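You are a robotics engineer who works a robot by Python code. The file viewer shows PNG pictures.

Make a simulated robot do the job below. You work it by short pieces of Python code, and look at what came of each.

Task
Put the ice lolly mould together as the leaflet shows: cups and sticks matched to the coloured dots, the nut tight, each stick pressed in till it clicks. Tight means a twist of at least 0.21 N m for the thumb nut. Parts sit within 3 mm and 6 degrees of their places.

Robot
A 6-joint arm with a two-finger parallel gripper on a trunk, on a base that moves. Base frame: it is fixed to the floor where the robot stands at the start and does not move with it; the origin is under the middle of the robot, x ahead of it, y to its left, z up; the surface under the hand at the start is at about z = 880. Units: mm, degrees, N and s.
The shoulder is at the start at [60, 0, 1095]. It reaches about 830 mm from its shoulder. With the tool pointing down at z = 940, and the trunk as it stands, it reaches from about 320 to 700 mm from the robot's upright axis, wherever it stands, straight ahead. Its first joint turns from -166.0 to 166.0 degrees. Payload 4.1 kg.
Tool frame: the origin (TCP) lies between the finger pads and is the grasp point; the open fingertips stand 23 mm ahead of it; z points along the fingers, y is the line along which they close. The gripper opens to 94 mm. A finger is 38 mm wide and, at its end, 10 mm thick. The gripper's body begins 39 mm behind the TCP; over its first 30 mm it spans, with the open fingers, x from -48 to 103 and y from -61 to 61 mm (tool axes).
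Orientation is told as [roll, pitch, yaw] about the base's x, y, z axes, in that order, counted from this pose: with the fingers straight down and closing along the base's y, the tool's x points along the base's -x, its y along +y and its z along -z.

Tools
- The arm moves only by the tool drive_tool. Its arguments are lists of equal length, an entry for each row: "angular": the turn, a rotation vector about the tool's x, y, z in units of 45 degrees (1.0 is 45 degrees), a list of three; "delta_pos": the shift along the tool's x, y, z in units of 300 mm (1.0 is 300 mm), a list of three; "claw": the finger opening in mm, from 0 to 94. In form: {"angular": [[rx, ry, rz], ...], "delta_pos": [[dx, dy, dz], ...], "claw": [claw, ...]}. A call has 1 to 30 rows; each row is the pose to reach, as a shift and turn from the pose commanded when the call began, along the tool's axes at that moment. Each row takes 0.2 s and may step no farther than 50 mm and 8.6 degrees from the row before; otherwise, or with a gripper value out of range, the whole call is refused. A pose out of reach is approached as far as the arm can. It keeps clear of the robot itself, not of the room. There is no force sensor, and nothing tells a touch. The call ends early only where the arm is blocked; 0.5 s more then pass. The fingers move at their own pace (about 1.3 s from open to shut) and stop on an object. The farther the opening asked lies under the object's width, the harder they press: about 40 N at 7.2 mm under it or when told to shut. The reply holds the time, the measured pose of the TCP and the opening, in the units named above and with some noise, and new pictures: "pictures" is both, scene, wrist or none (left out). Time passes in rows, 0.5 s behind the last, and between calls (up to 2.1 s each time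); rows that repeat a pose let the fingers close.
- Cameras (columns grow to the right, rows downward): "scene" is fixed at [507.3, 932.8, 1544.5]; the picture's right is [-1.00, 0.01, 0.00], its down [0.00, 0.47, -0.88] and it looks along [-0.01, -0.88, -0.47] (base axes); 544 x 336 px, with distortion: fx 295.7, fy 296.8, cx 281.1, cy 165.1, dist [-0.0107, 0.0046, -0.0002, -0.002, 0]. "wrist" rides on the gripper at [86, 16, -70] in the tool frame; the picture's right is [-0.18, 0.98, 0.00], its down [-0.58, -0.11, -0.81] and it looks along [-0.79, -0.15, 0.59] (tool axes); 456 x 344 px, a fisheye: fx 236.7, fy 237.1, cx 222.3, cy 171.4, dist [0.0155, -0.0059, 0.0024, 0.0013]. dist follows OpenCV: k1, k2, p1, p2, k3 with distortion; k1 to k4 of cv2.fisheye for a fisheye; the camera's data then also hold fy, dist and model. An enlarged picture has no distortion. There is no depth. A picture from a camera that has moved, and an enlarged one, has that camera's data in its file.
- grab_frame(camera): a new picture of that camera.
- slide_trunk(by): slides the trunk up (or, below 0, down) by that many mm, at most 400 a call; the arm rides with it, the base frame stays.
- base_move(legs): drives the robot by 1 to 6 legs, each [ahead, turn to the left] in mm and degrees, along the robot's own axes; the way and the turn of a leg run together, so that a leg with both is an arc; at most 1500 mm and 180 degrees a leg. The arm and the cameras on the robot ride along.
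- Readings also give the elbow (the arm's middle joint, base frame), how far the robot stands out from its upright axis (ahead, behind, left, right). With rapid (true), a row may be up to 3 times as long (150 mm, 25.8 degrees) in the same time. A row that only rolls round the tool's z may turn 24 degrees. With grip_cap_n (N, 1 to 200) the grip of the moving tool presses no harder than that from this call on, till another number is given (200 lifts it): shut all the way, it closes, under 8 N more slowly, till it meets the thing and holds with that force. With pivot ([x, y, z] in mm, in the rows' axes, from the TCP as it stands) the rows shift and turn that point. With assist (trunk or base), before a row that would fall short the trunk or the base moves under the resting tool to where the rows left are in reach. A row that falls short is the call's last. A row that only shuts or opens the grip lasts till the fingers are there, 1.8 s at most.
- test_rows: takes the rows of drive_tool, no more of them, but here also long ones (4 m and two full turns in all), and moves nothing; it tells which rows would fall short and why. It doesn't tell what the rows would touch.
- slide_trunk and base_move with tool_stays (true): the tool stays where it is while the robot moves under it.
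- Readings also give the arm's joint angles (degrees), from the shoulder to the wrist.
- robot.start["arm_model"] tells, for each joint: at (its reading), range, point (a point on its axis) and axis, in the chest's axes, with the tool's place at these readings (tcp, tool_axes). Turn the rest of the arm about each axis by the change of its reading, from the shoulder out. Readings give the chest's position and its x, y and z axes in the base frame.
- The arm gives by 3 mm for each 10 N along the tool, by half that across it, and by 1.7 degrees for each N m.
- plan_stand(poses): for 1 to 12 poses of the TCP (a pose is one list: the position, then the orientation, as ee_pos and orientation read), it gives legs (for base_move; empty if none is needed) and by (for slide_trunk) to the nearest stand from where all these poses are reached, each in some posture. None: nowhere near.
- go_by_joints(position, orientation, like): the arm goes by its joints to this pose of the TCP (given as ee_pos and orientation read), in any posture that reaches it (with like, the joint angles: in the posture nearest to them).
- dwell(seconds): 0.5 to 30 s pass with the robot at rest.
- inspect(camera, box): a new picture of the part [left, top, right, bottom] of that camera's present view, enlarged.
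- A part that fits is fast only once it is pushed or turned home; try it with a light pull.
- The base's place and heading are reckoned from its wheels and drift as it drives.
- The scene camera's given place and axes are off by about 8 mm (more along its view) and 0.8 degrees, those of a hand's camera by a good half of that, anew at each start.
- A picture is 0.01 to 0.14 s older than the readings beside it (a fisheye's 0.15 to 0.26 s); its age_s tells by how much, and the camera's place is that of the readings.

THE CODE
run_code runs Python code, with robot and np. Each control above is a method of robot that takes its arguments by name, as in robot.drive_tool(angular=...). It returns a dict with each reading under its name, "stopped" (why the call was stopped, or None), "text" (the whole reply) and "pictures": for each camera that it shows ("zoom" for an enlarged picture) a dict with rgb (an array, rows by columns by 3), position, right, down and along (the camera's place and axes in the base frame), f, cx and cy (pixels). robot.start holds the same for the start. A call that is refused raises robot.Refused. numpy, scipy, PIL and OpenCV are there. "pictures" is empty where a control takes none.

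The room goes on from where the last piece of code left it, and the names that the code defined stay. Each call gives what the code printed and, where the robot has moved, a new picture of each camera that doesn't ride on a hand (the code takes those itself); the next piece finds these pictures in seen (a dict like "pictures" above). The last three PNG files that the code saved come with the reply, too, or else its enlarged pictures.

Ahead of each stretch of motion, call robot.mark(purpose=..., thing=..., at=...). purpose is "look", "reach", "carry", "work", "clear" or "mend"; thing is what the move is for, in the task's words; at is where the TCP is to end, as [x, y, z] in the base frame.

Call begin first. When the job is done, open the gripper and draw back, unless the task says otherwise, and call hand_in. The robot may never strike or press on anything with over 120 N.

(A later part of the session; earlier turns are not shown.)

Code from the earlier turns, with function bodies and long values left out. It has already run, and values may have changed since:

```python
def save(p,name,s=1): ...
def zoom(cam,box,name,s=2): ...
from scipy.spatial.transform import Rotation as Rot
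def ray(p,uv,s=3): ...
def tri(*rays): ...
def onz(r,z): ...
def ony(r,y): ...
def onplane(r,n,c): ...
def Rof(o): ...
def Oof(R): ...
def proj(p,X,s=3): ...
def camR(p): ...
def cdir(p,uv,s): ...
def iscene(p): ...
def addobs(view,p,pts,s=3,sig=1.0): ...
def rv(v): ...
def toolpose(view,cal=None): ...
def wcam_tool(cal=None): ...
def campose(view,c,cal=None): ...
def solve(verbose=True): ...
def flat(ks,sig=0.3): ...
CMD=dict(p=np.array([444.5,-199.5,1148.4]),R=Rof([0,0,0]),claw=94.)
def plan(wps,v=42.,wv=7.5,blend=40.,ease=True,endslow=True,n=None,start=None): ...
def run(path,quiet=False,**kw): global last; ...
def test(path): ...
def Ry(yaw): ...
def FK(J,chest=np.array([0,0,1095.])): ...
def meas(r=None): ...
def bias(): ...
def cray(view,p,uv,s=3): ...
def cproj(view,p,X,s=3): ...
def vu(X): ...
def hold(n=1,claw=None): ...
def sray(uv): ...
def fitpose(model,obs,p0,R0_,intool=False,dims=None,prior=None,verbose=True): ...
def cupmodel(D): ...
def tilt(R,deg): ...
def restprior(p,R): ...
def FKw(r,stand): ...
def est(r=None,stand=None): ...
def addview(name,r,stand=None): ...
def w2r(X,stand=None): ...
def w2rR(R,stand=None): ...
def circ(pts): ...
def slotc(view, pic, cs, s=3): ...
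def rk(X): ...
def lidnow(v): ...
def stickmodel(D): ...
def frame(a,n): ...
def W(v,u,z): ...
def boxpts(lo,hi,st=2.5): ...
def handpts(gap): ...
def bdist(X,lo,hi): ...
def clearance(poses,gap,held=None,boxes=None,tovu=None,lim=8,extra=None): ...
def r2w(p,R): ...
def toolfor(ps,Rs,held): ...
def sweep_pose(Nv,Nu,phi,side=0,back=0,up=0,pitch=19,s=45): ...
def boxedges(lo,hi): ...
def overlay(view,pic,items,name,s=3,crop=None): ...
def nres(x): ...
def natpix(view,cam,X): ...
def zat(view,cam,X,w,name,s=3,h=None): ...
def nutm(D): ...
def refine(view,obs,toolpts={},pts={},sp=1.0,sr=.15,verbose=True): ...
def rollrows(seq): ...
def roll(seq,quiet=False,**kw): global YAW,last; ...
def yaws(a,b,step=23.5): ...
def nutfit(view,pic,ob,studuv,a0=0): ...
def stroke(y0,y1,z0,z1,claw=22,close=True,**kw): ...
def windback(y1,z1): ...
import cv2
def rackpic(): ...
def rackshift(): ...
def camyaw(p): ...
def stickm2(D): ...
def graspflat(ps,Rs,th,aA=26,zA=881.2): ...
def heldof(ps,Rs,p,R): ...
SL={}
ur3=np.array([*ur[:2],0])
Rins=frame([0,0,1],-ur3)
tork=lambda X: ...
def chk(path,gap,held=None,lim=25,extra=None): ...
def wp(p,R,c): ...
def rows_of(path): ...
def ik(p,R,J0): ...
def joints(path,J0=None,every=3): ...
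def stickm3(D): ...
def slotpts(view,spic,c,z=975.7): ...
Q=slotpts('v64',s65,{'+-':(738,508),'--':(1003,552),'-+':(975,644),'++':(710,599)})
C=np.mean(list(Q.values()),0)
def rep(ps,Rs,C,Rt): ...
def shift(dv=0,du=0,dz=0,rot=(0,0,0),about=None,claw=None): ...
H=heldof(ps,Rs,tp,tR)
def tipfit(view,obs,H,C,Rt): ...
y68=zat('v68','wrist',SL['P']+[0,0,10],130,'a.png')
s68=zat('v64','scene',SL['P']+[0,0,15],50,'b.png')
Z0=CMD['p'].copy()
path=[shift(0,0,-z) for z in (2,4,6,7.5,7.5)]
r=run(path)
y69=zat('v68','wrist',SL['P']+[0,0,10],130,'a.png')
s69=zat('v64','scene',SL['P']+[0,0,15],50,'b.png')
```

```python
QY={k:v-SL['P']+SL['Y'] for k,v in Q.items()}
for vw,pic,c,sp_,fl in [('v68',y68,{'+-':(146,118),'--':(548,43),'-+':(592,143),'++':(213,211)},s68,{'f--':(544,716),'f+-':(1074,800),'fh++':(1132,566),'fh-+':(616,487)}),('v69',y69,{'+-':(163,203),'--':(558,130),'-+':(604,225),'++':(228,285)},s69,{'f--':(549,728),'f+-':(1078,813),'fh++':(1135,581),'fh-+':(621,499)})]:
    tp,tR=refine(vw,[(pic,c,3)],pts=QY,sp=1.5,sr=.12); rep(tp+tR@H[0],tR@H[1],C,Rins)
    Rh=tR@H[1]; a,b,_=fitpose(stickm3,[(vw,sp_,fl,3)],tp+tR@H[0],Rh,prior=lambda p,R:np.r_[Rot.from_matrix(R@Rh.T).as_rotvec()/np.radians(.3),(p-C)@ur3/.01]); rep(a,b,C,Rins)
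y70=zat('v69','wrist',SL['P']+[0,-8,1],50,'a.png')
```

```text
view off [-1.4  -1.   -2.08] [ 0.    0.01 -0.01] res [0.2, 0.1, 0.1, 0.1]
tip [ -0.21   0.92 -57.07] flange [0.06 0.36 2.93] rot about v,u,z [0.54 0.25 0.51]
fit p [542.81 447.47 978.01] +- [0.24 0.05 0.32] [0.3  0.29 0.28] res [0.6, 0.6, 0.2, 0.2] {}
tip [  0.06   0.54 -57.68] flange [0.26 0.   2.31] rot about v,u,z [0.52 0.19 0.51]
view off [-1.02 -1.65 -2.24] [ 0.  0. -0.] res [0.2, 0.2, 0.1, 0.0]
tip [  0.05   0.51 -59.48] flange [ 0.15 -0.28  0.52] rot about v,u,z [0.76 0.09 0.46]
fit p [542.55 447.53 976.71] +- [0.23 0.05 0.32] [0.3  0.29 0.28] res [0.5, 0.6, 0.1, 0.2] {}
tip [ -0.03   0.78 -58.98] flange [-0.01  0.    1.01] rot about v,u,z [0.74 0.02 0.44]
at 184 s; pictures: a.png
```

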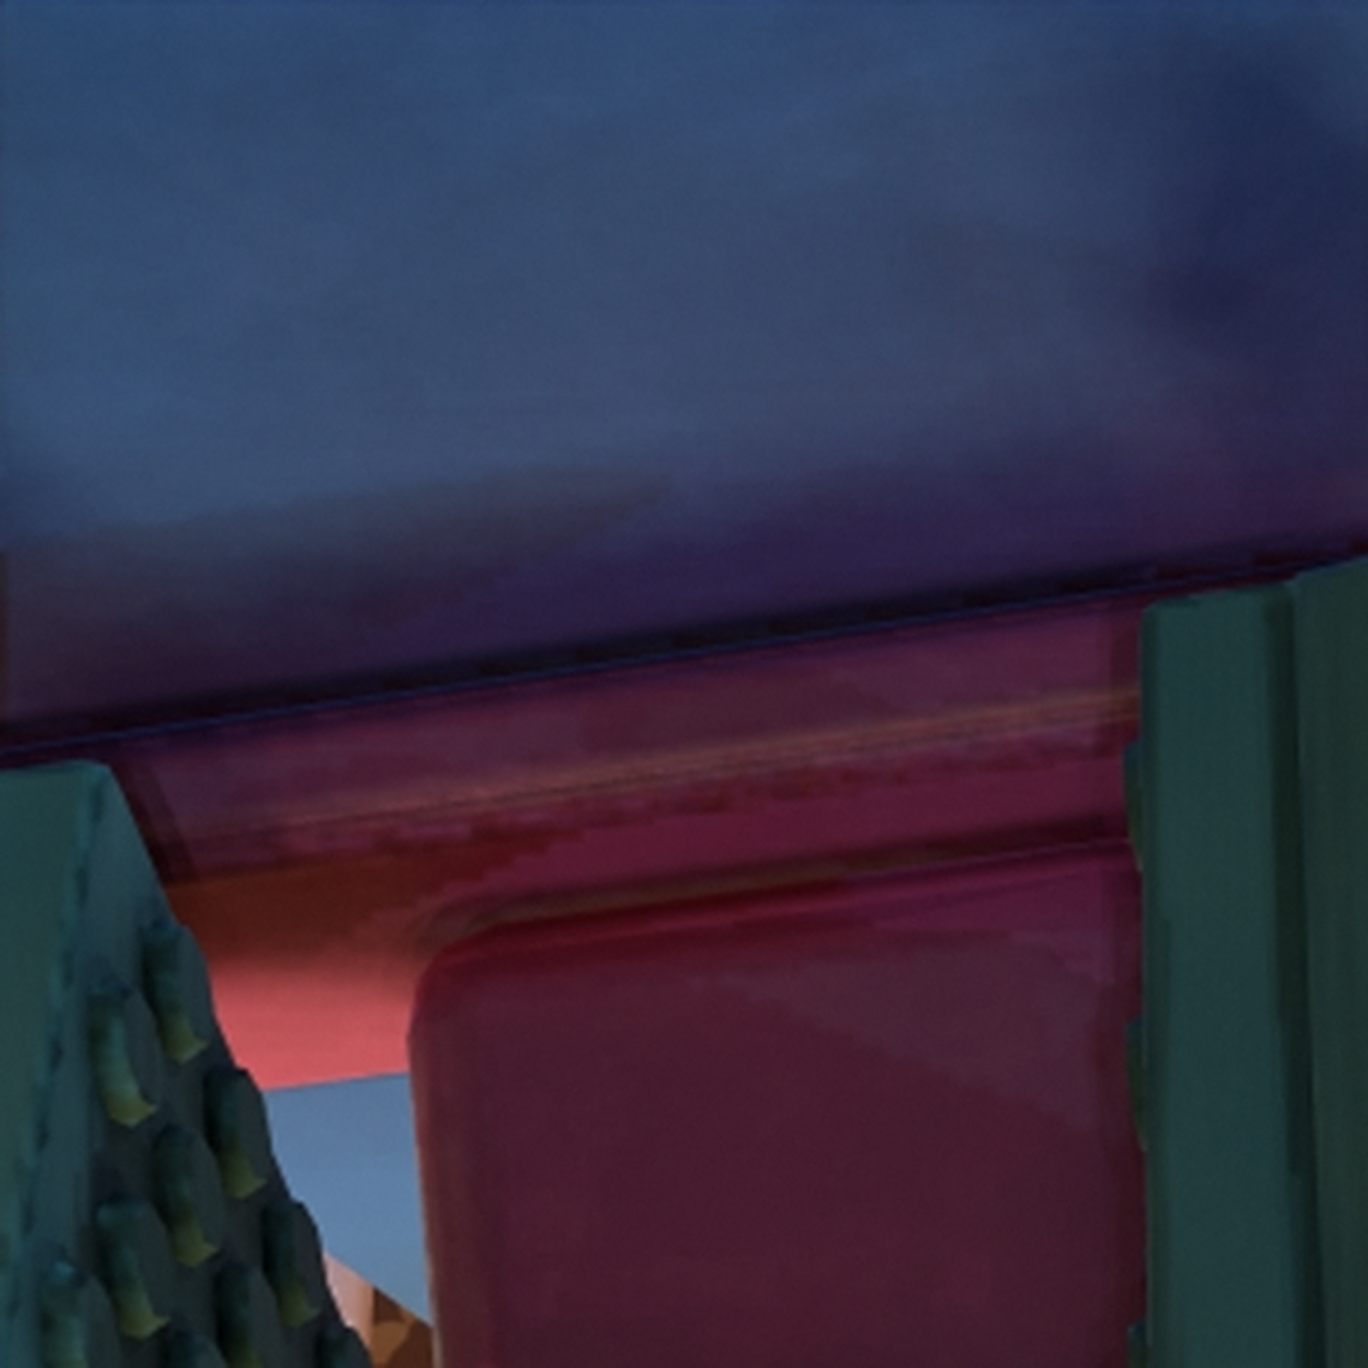

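```python
path=[shift(0,0,-z) for z in (1.5,3,3,3)]
r=run(path); addview('v71',r); print(toolpose('v71')[0])
y71=zat('v68','wrist',SL['P']+[0,0,10],130,'a.png'); s71=zat('v64','scene',SL['P']+[0,0,15],50,'b.png')
```

```text
t 185.3 pos [536.4, 430.6, 1012.3] ori [-0.4, -33.2, 78.6] gap 21.0 err [ 1.87 -0.32 10.16] [ 0.49 -0.05  0.13] J [-57.3, 44.5, 0.0, 84.4, 40.5, 29.2, -67.8] stopped None
[ 539.25  429.09 1011.47]
at 185 s; pictures: scene, a.png, b.png
```

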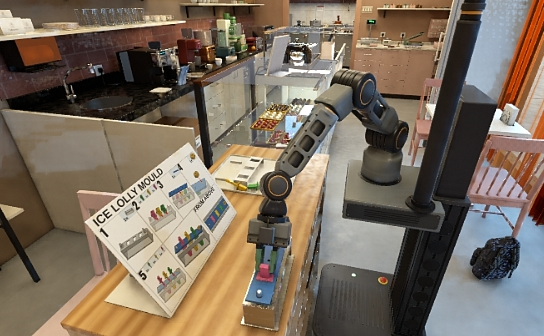

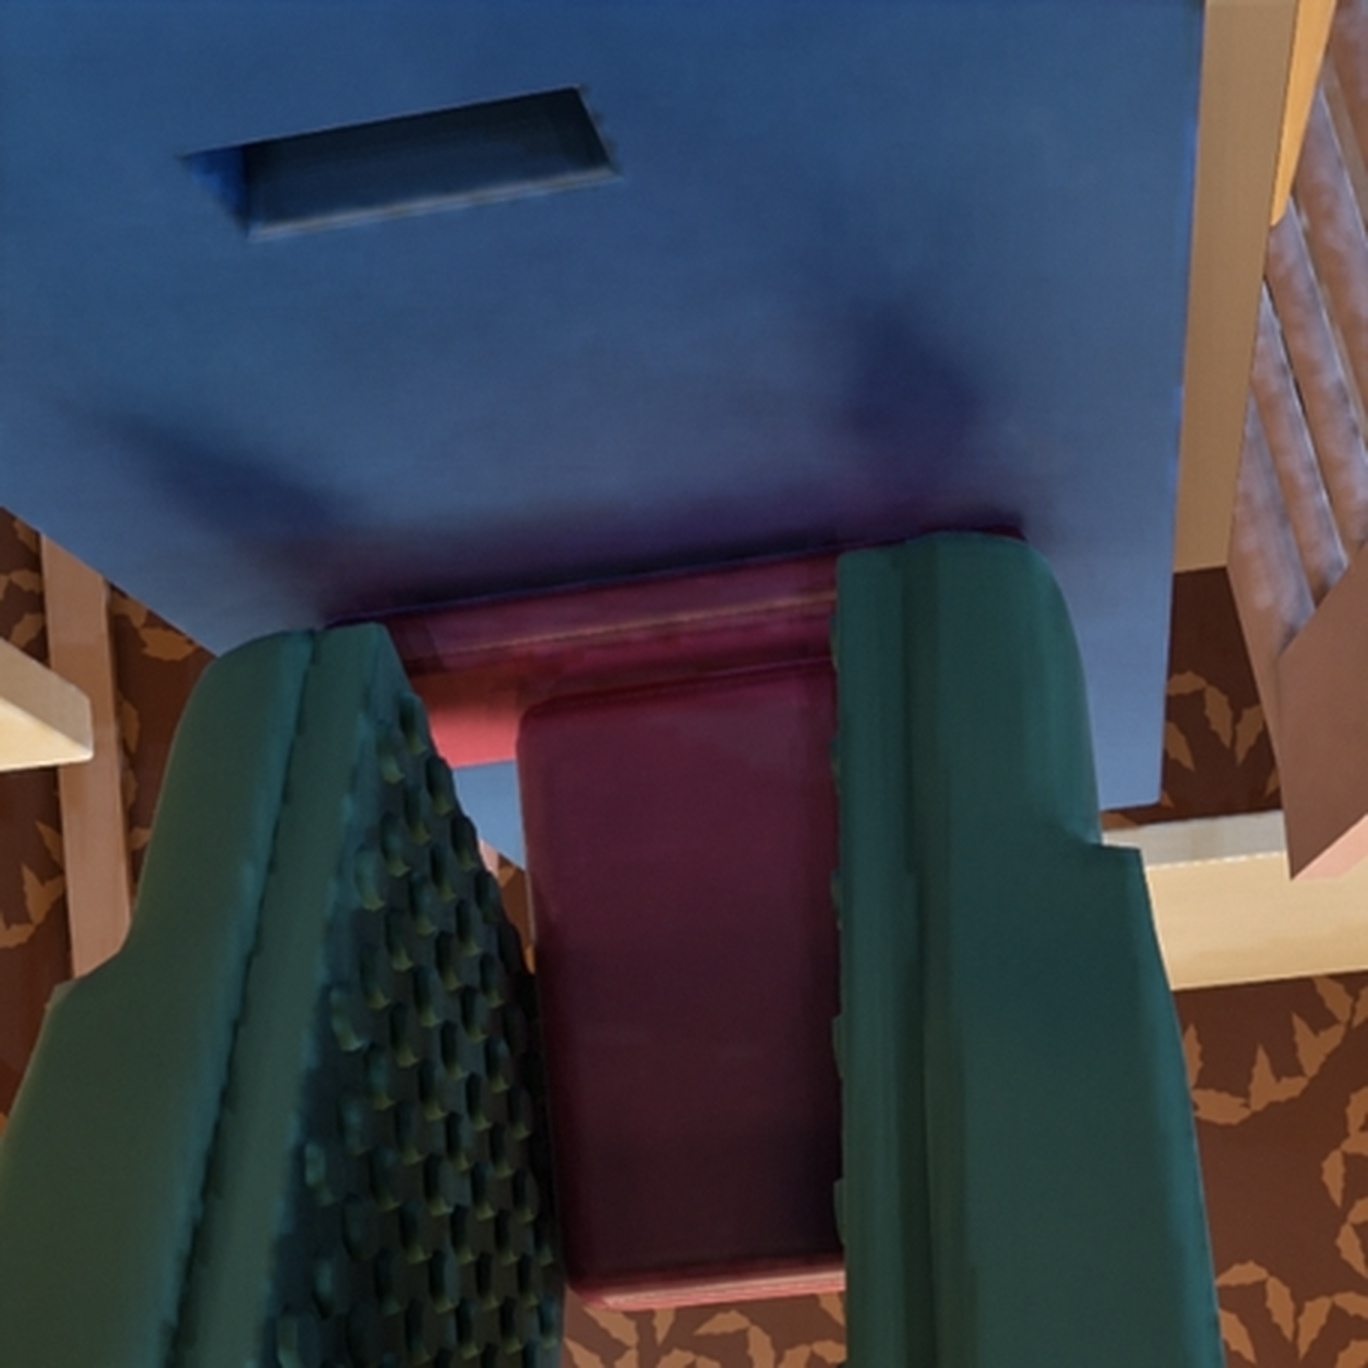

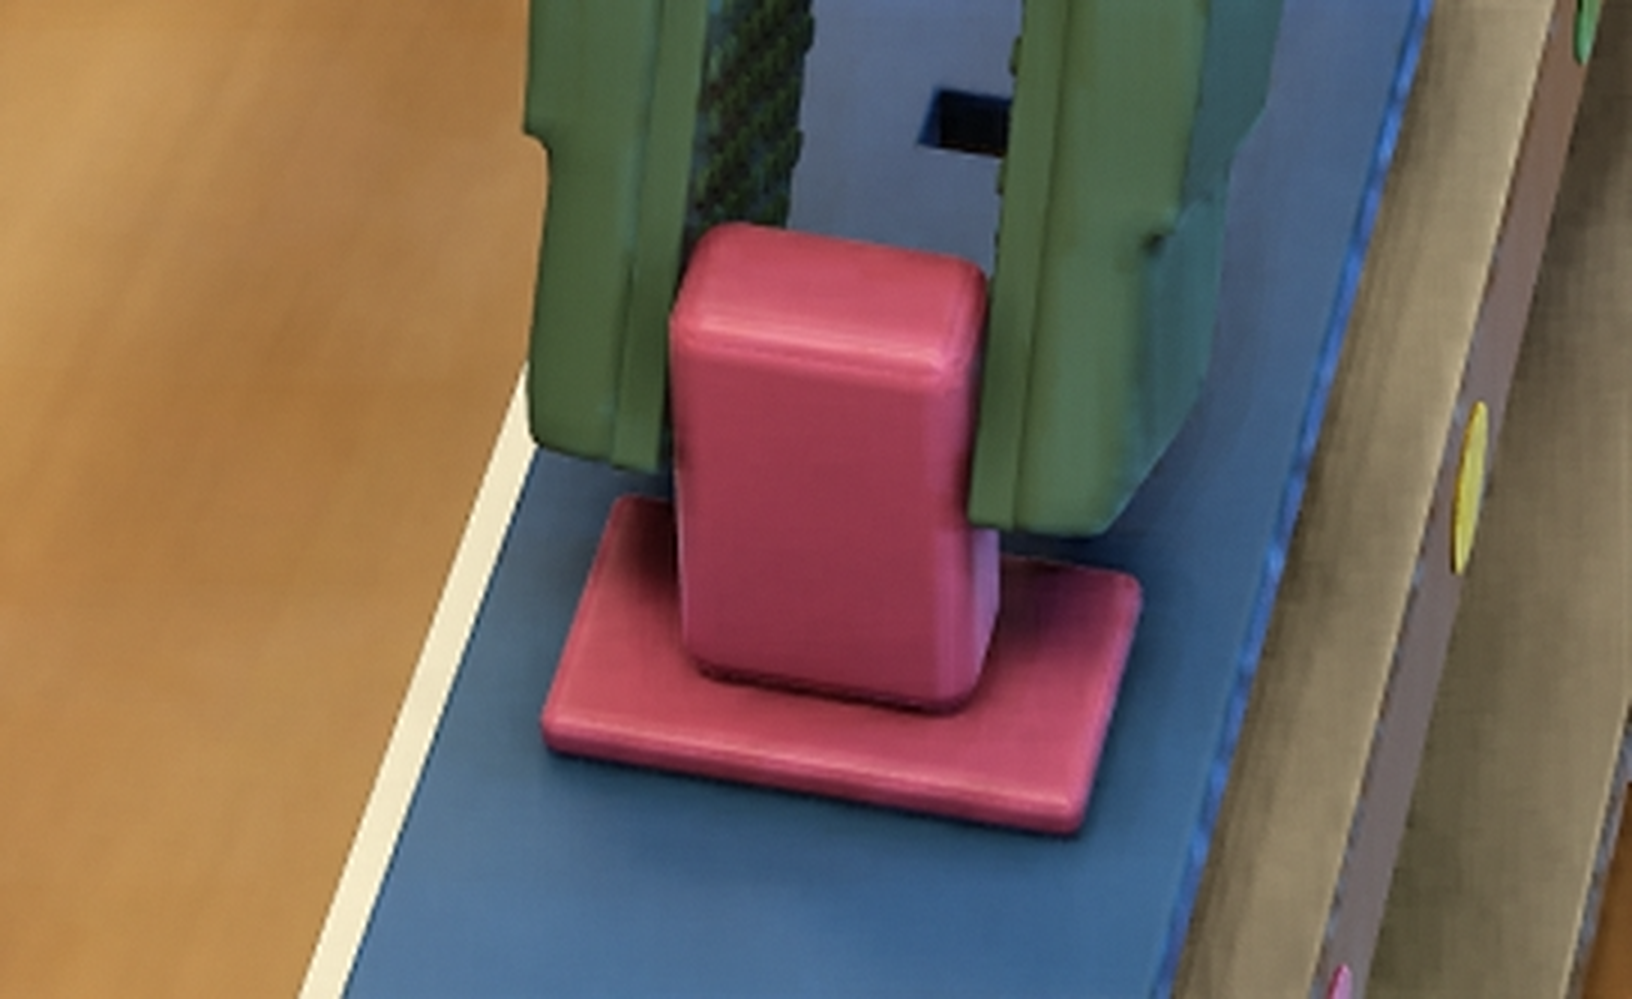

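```python
dz=Z0[2]-CMD['p'][2]
path=[shift(0,0,z) for z in (dz*.45,dz*.8,dz,dz)]
r=run(path); addview('v72',r); print(toolpose('v72')[0])
y72=zat('v68','wrist',SL['P']+[0,0,10],130,'a.png'); s72=zat('v64','scene',SL['P']+[0,0,15],50,'b.png')
```

```text
t 186.2 pos [536.4, 430.7, 1012.4] ori [-0.3, -33.1, 78.6] gap 21.0 err [ 1.87 -0.22 -0.24] [0.41 0.06 0.18] J [-57.3, 44.1, 0.0, 84.7, 40.1, 29.3, -67.5] stopped None
[ 538.8   428.47 1012.69]
at 186 s; pictures: scene, a.png, b.png
```

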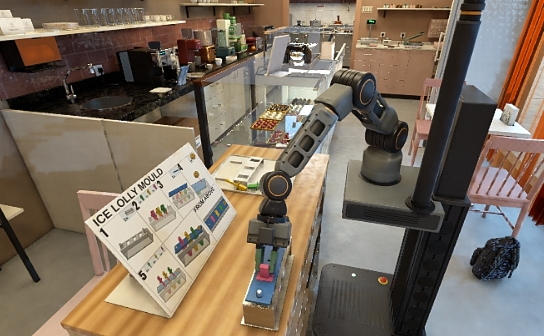

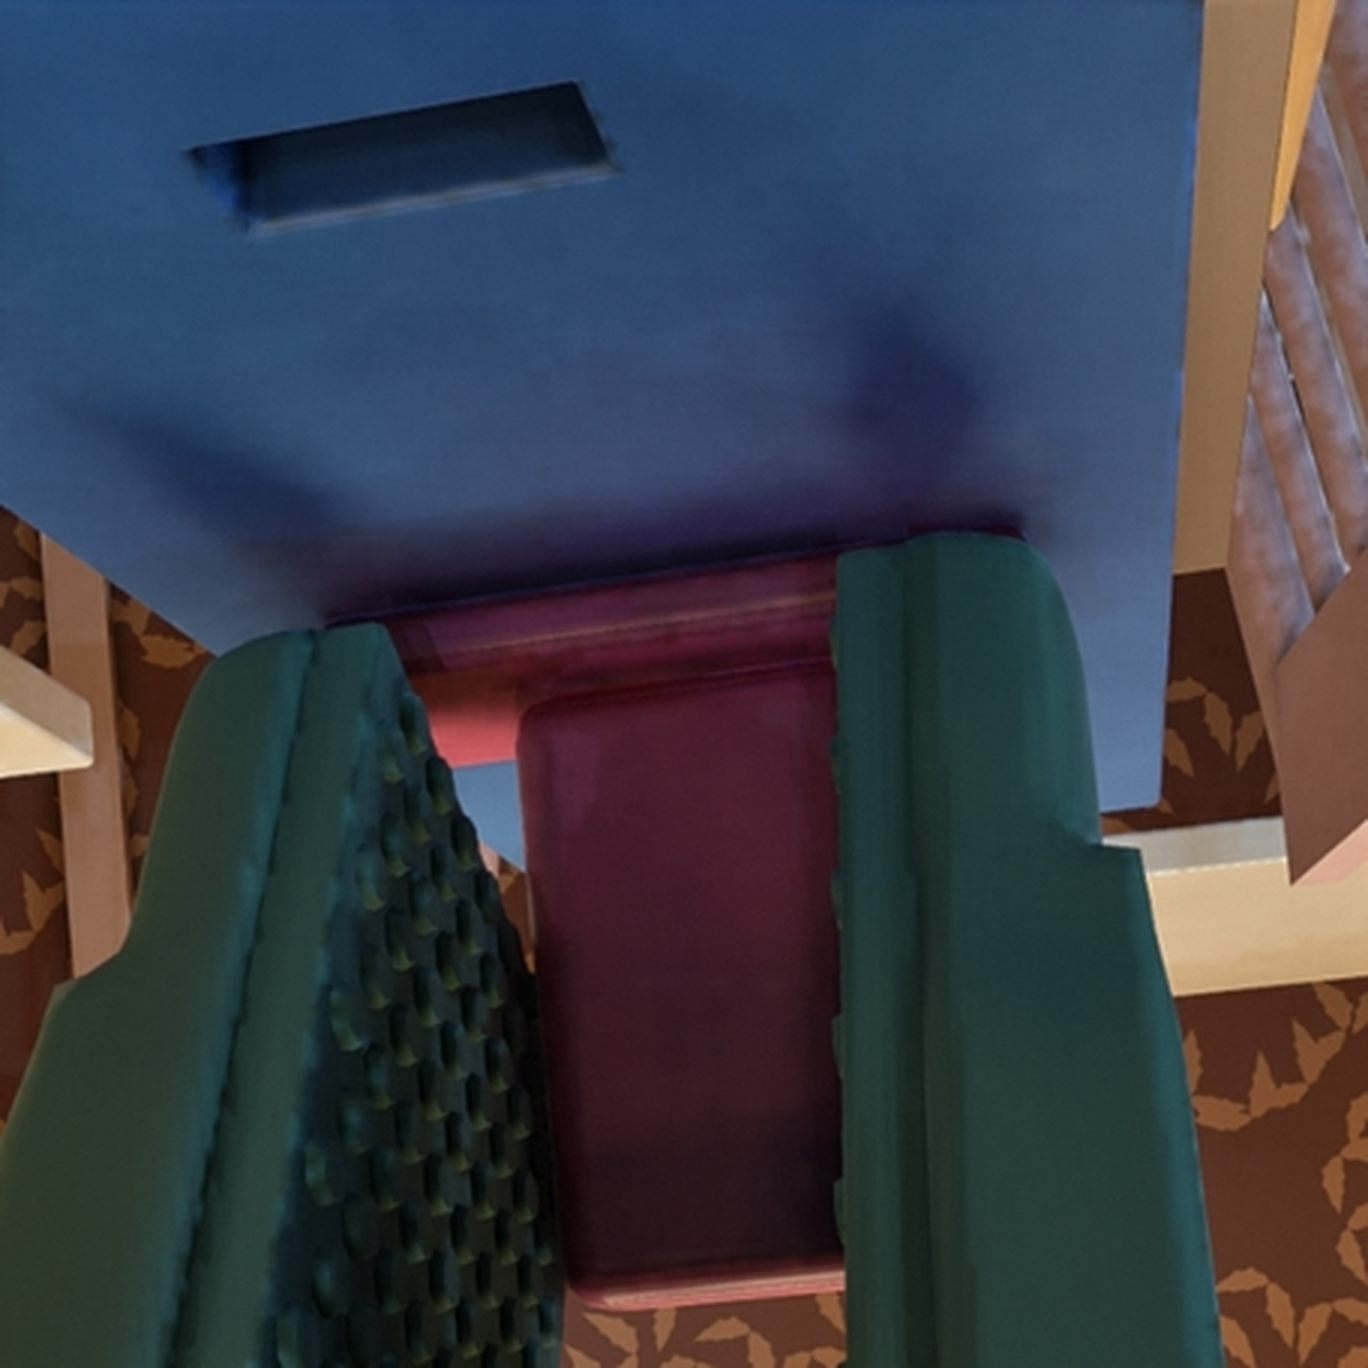

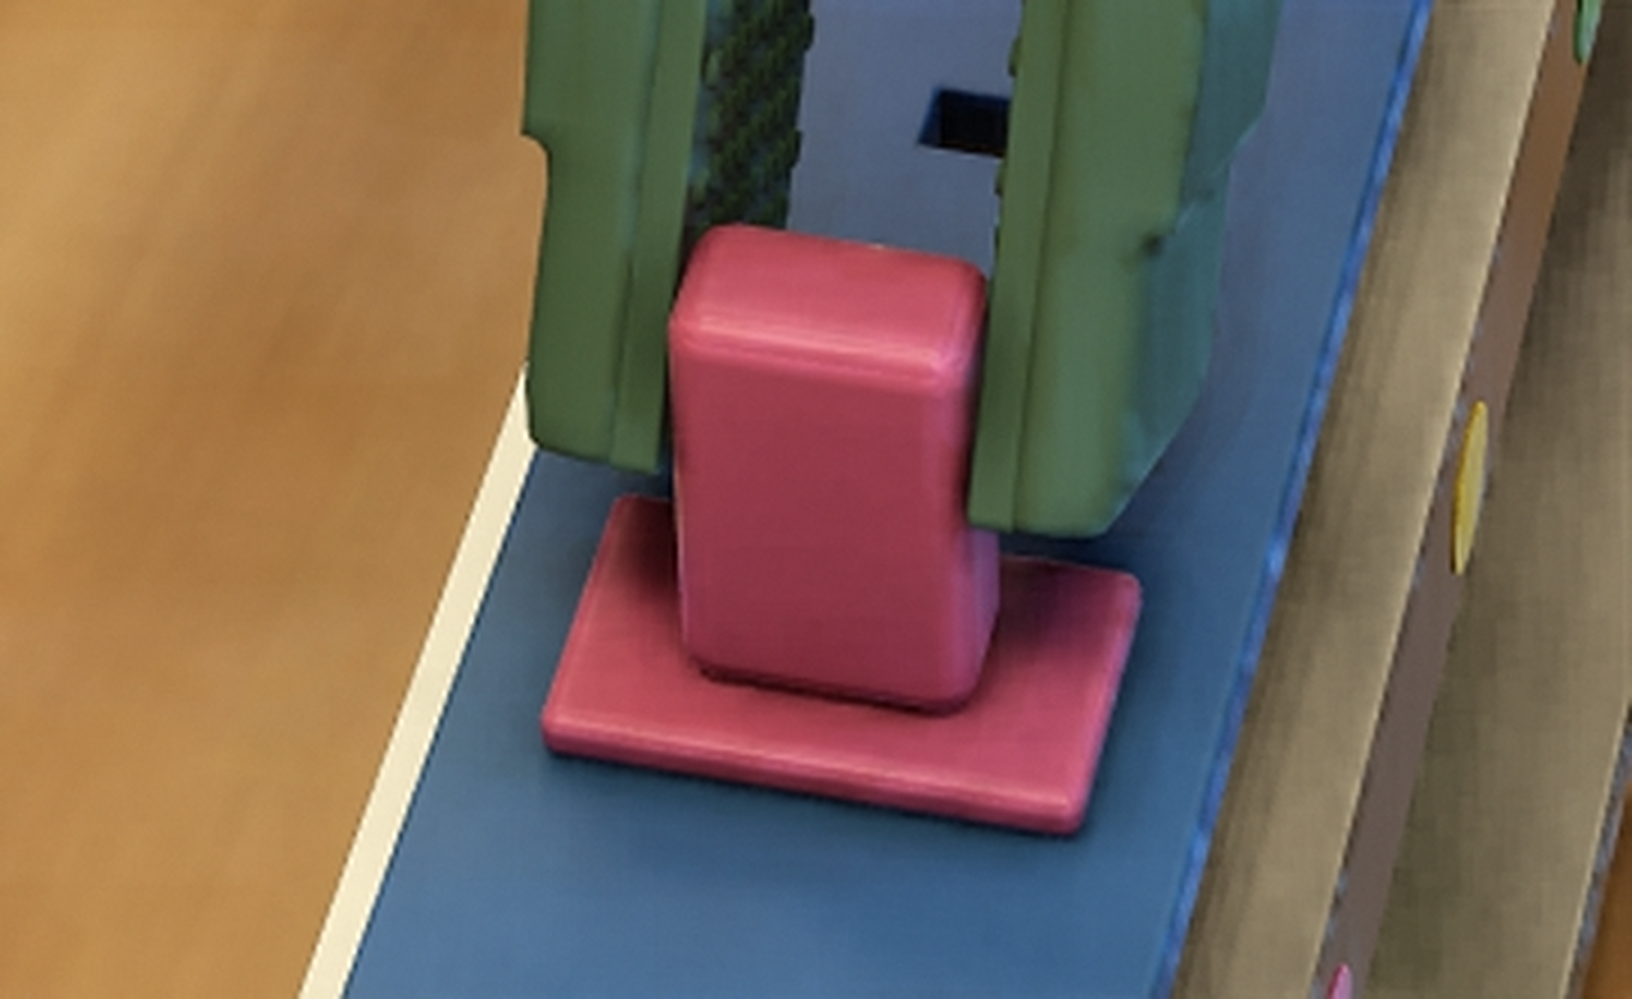

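```python
path=[shift(0,0,z) for z in (1.2,2.2,2.2)]
r=run(path); addview('v73',r); print(toolpose('v73')[0])
s73=zat('v64','scene',SL['P']+[0,0,15],50,'b.png')
```

```text
t 186.9 pos [536.0, 431.3, 1015.7] ori [-0.1, -32.9, 78.5] gap 21.0 err [1.47 0.38 0.86] [0.25 0.26 0.19] J [-57.3, 43.9, 0.0, 84.1, 39.0, 29.9, -66.2] stopped None
[ 539.52  429.3  1016.83]
at 187 s; pictures: scene, b.png
```

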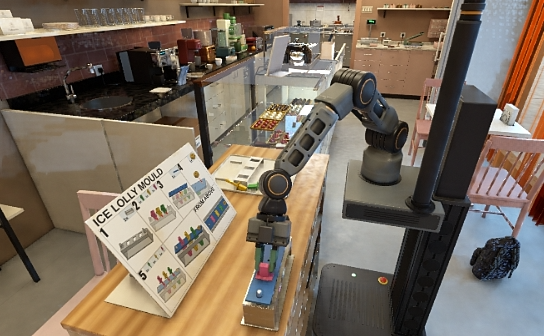

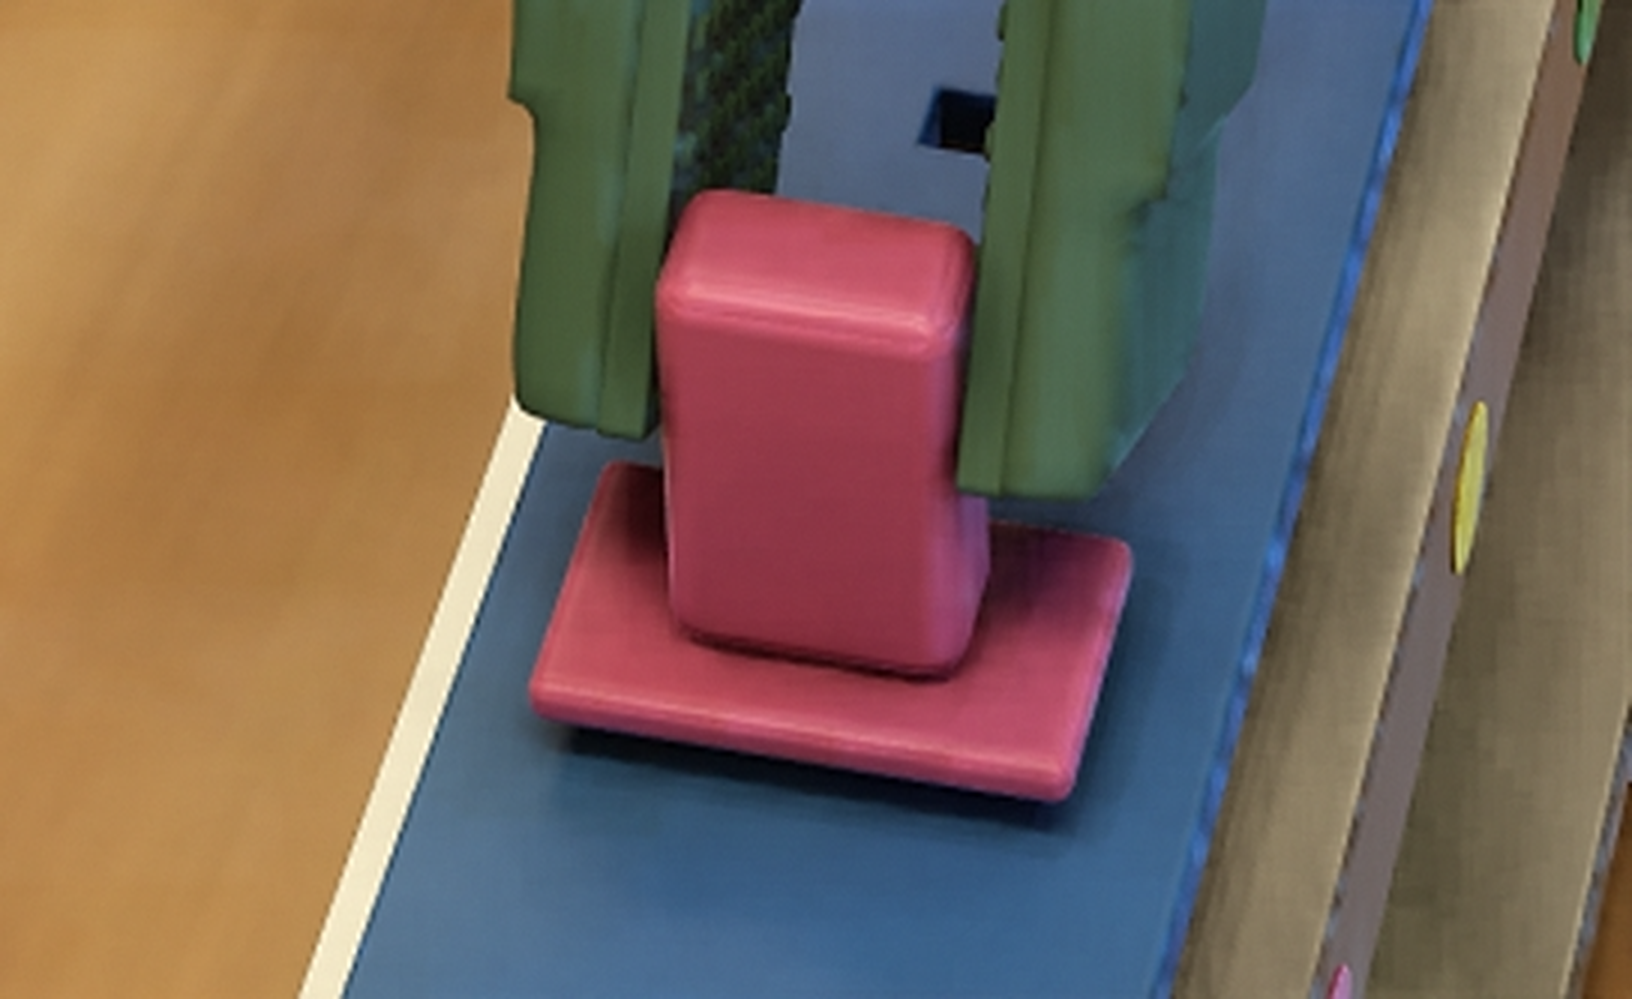

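```python
robot.mark(purpose='mend',thing='pink stick',at=(Z0+[0,0,-8]).tolist())
Rc=CMD['R']; atz=lambda z,c=13:(Z0+[0,0,z],Rc,c)
r=run([atz(z) for z in (8,17,22,17,9,3,0,0)]); print(est()[0]); s74=zat('v64','scene',SL['P']+[0,0,15],50,'a.png')
r=run([atz(z) for z in (-2.5,-5,-7,-8.5,-8.5)]); print(est()[0]); s75=zat('v64','scene',SL['P']+[0,0,15],50,'b.png')
robot.mark(purpose='work',thing='pink stick',at=(Z0+[0,0,-.5]).tolist())
r=run([atz(z) for z in (-5,-2,-.6,-.6)]); print(est()[0]); s76=zat('v64','scene',SL['P']+[0,0,15],50,'c.png')
def patchshift(a,b,box,s=3):
    l,t,r_,b_=[int(x/s) for x in box]; A=np.asarray(a['rgb']).astype(np.float32); B=np.asarray(b['rgb']).astype(np.float32)
    A=cv2.resize(A,None,fx=4,fy=4,interpolation=cv2.INTER_CUBIC); B=cv2.resize(B,None,fx=4,fy=4,interpolation=cv2.INTER_CUBIC)
    m=cv2.matchTemplate(B,A[4*t:4*b_,4*l:4*r_],cv2.TM_CCOEFF_NORMED); _,v,_,loc=cv2.minMaxLoc(m)
    return round((loc[0]/4-l)*s,1),round((loc[1]/4-t)*s,1),round(v,2)
for nm,p in [('68',s68),('72',s72),('73',s73),('74',s74),('75',s75),('76',s76)]: print(nm,patchshift(s71,p,(690,230,960,420)))
```

```text
t 188.6 pos [535.6, 430.5, 1014.3] ori [-0.4, -33.0, 78.6] gap 21.0 err [ 1.07 -0.42  1.66] [ 0.3  -0.01  0.13] J [-57.4, 43.9, 0.0, 84.6, 39.7, 29.5, -66.9] stopped None
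[ 535.39  430.08 1014.84]
t 189.7 pos [535.0, 429.6, 1012.5] ori [-0.3, -33.3, 78.6] gap 21.0 err [ 0.47 -1.32  8.36] [0.61 0.02 0.18] J [-57.3, 44.4, 0.0, 84.4, 40.5, 29.2, -67.8] stopped None
[ 536.    429.98 1012.19]
t 190.6 pos [535.0, 429.7, 1012.6] ori [-0.2, -33.1, 78.5] gap 21.0 err [ 0.47 -1.22  0.56] [0.43 0.14 0.14] J [-57.3, 44.1, 0.0, 84.7, 40.2, 29.2, -67.5] stopped None
[ 535.6   429.37 1012.85]
68 (-6.0, -13.5, 0.99)
72 (-0.8, 1.5, 0.99)
73 (-14.2, -33.8, 0.99)
74 (4.5, -21.8, 0.99)
75 (0.0, 0.0, 1.0)
76 (-1.5, 0.8, 0.99)
at 191 s; pictures: scene, a.png, b.png, c.png
```

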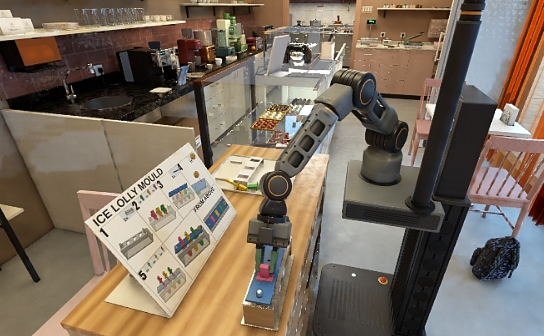

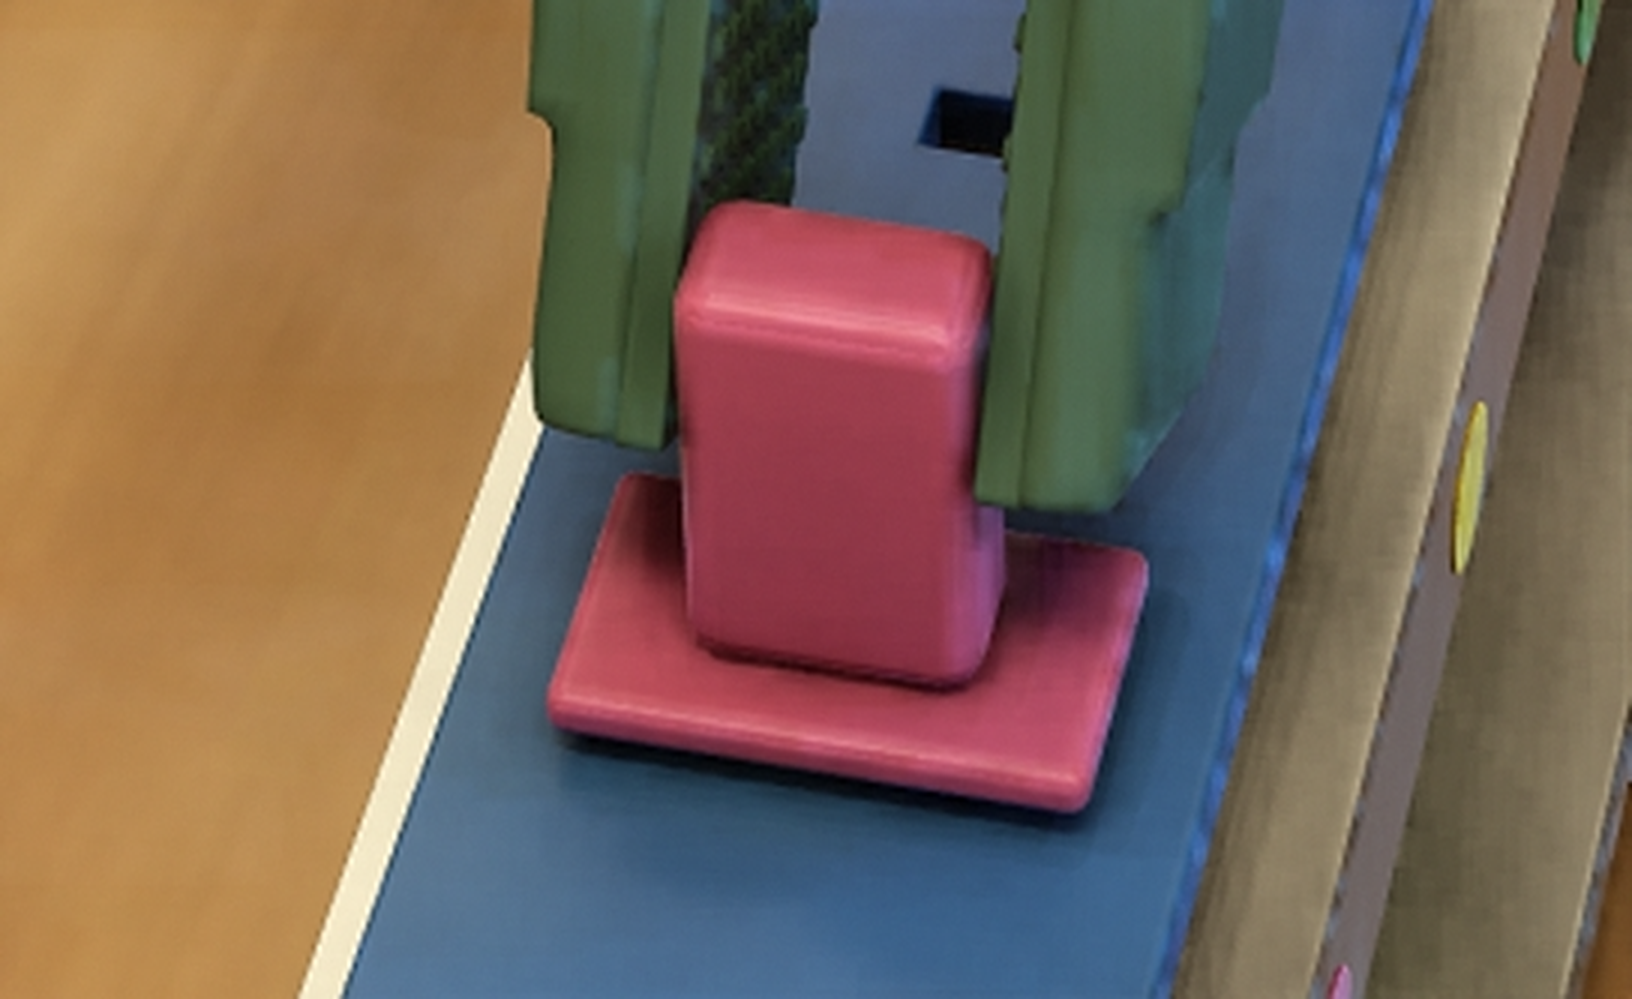

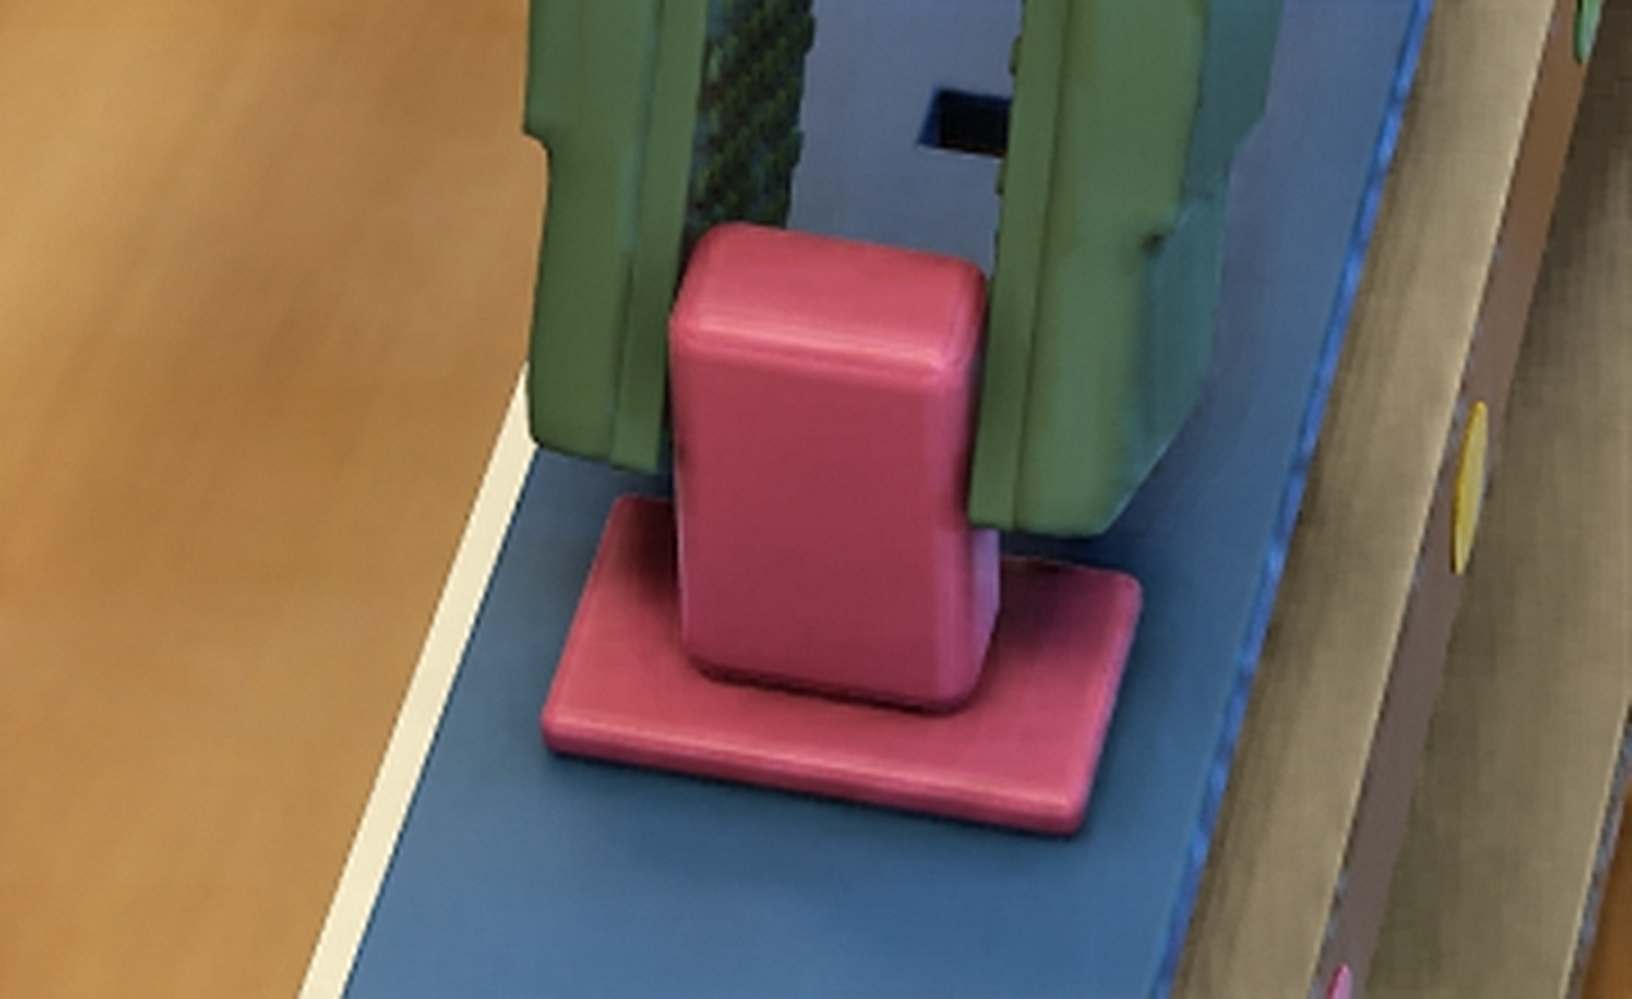

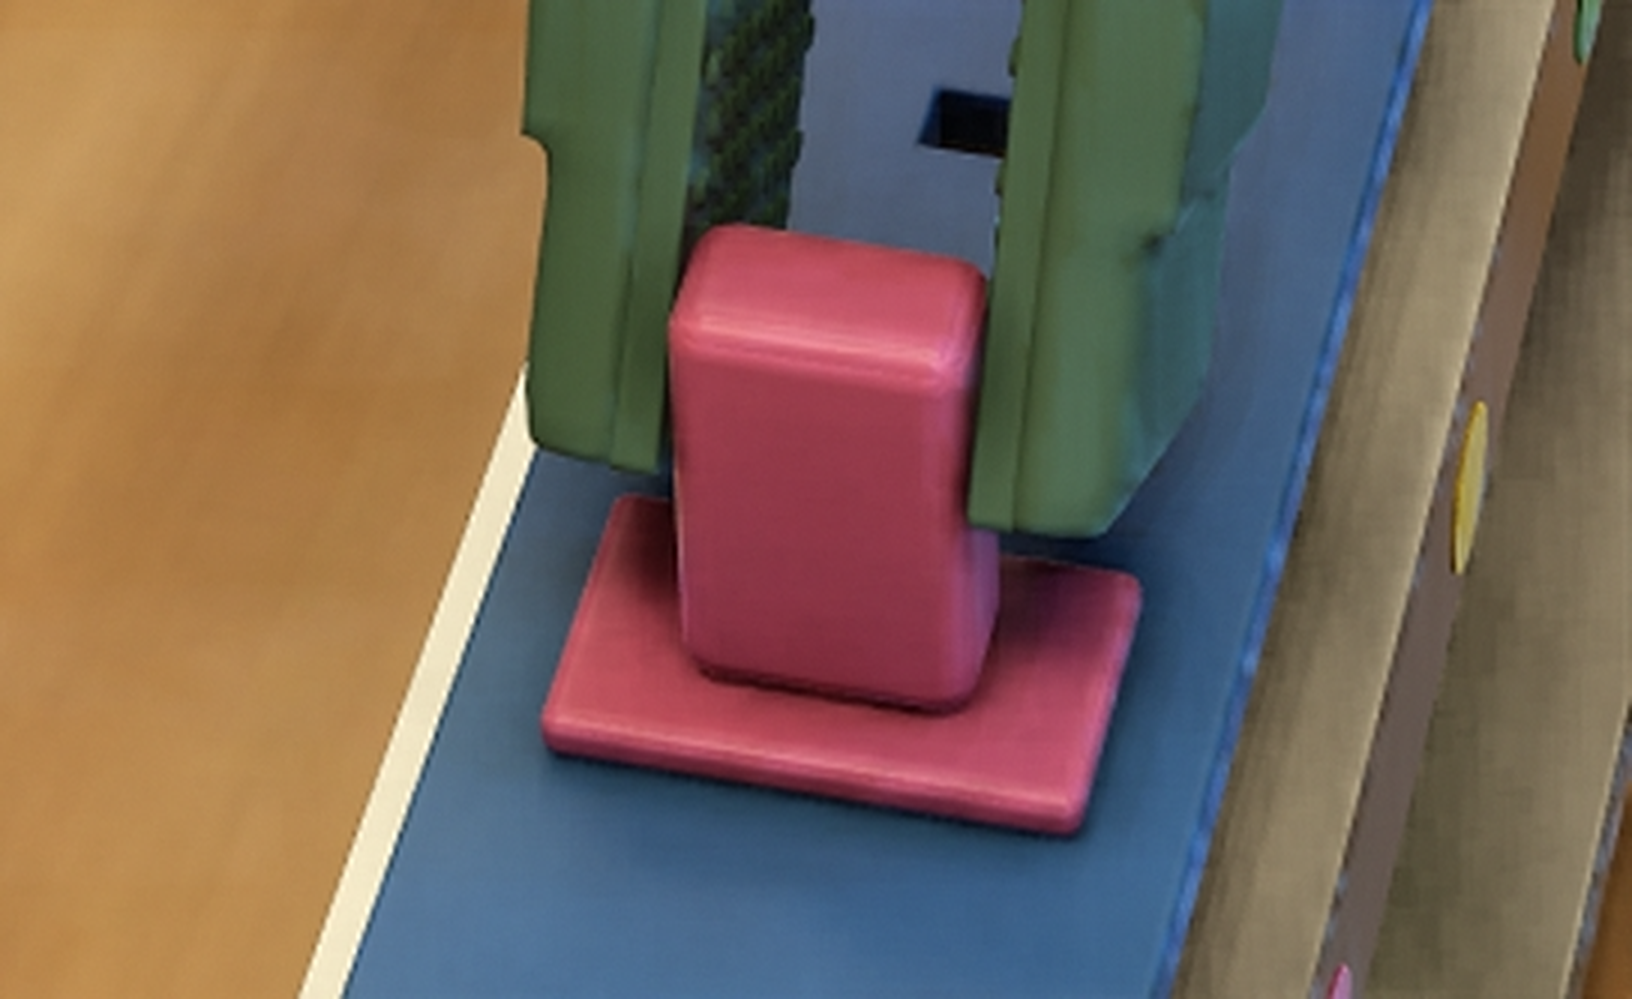

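```python
robot.mark(purpose='clear',thing='pink stick',at=CMD['p'].tolist())
r=run(hold(1,36)); print(est()[0]); addview('v77',r); s77=zat('v64','scene',SL['P']+[0,0,15],50,'a.png'); print(patchshift(s71,s77,(690,230,960,420)))
s78=zat('v77','scene',W(640,100,900),56,'b.png')
```

```text
t 191.5 pos [535.3, 431.5, 1014.7] ori [-0.4, -33.0, 78.5] gap 36.0 err [0.77 0.58 2.66] [ 0.3  -0.01  0.03] J [-57.4, 44.0, 0.0, 84.3, 39.2, 29.5, -66.4] stopped None
[ 536.04  430.71 1015.29]
(0.0, 1.5, 0.96)
at 191 s; pictures: scene, a.png, b.png
```

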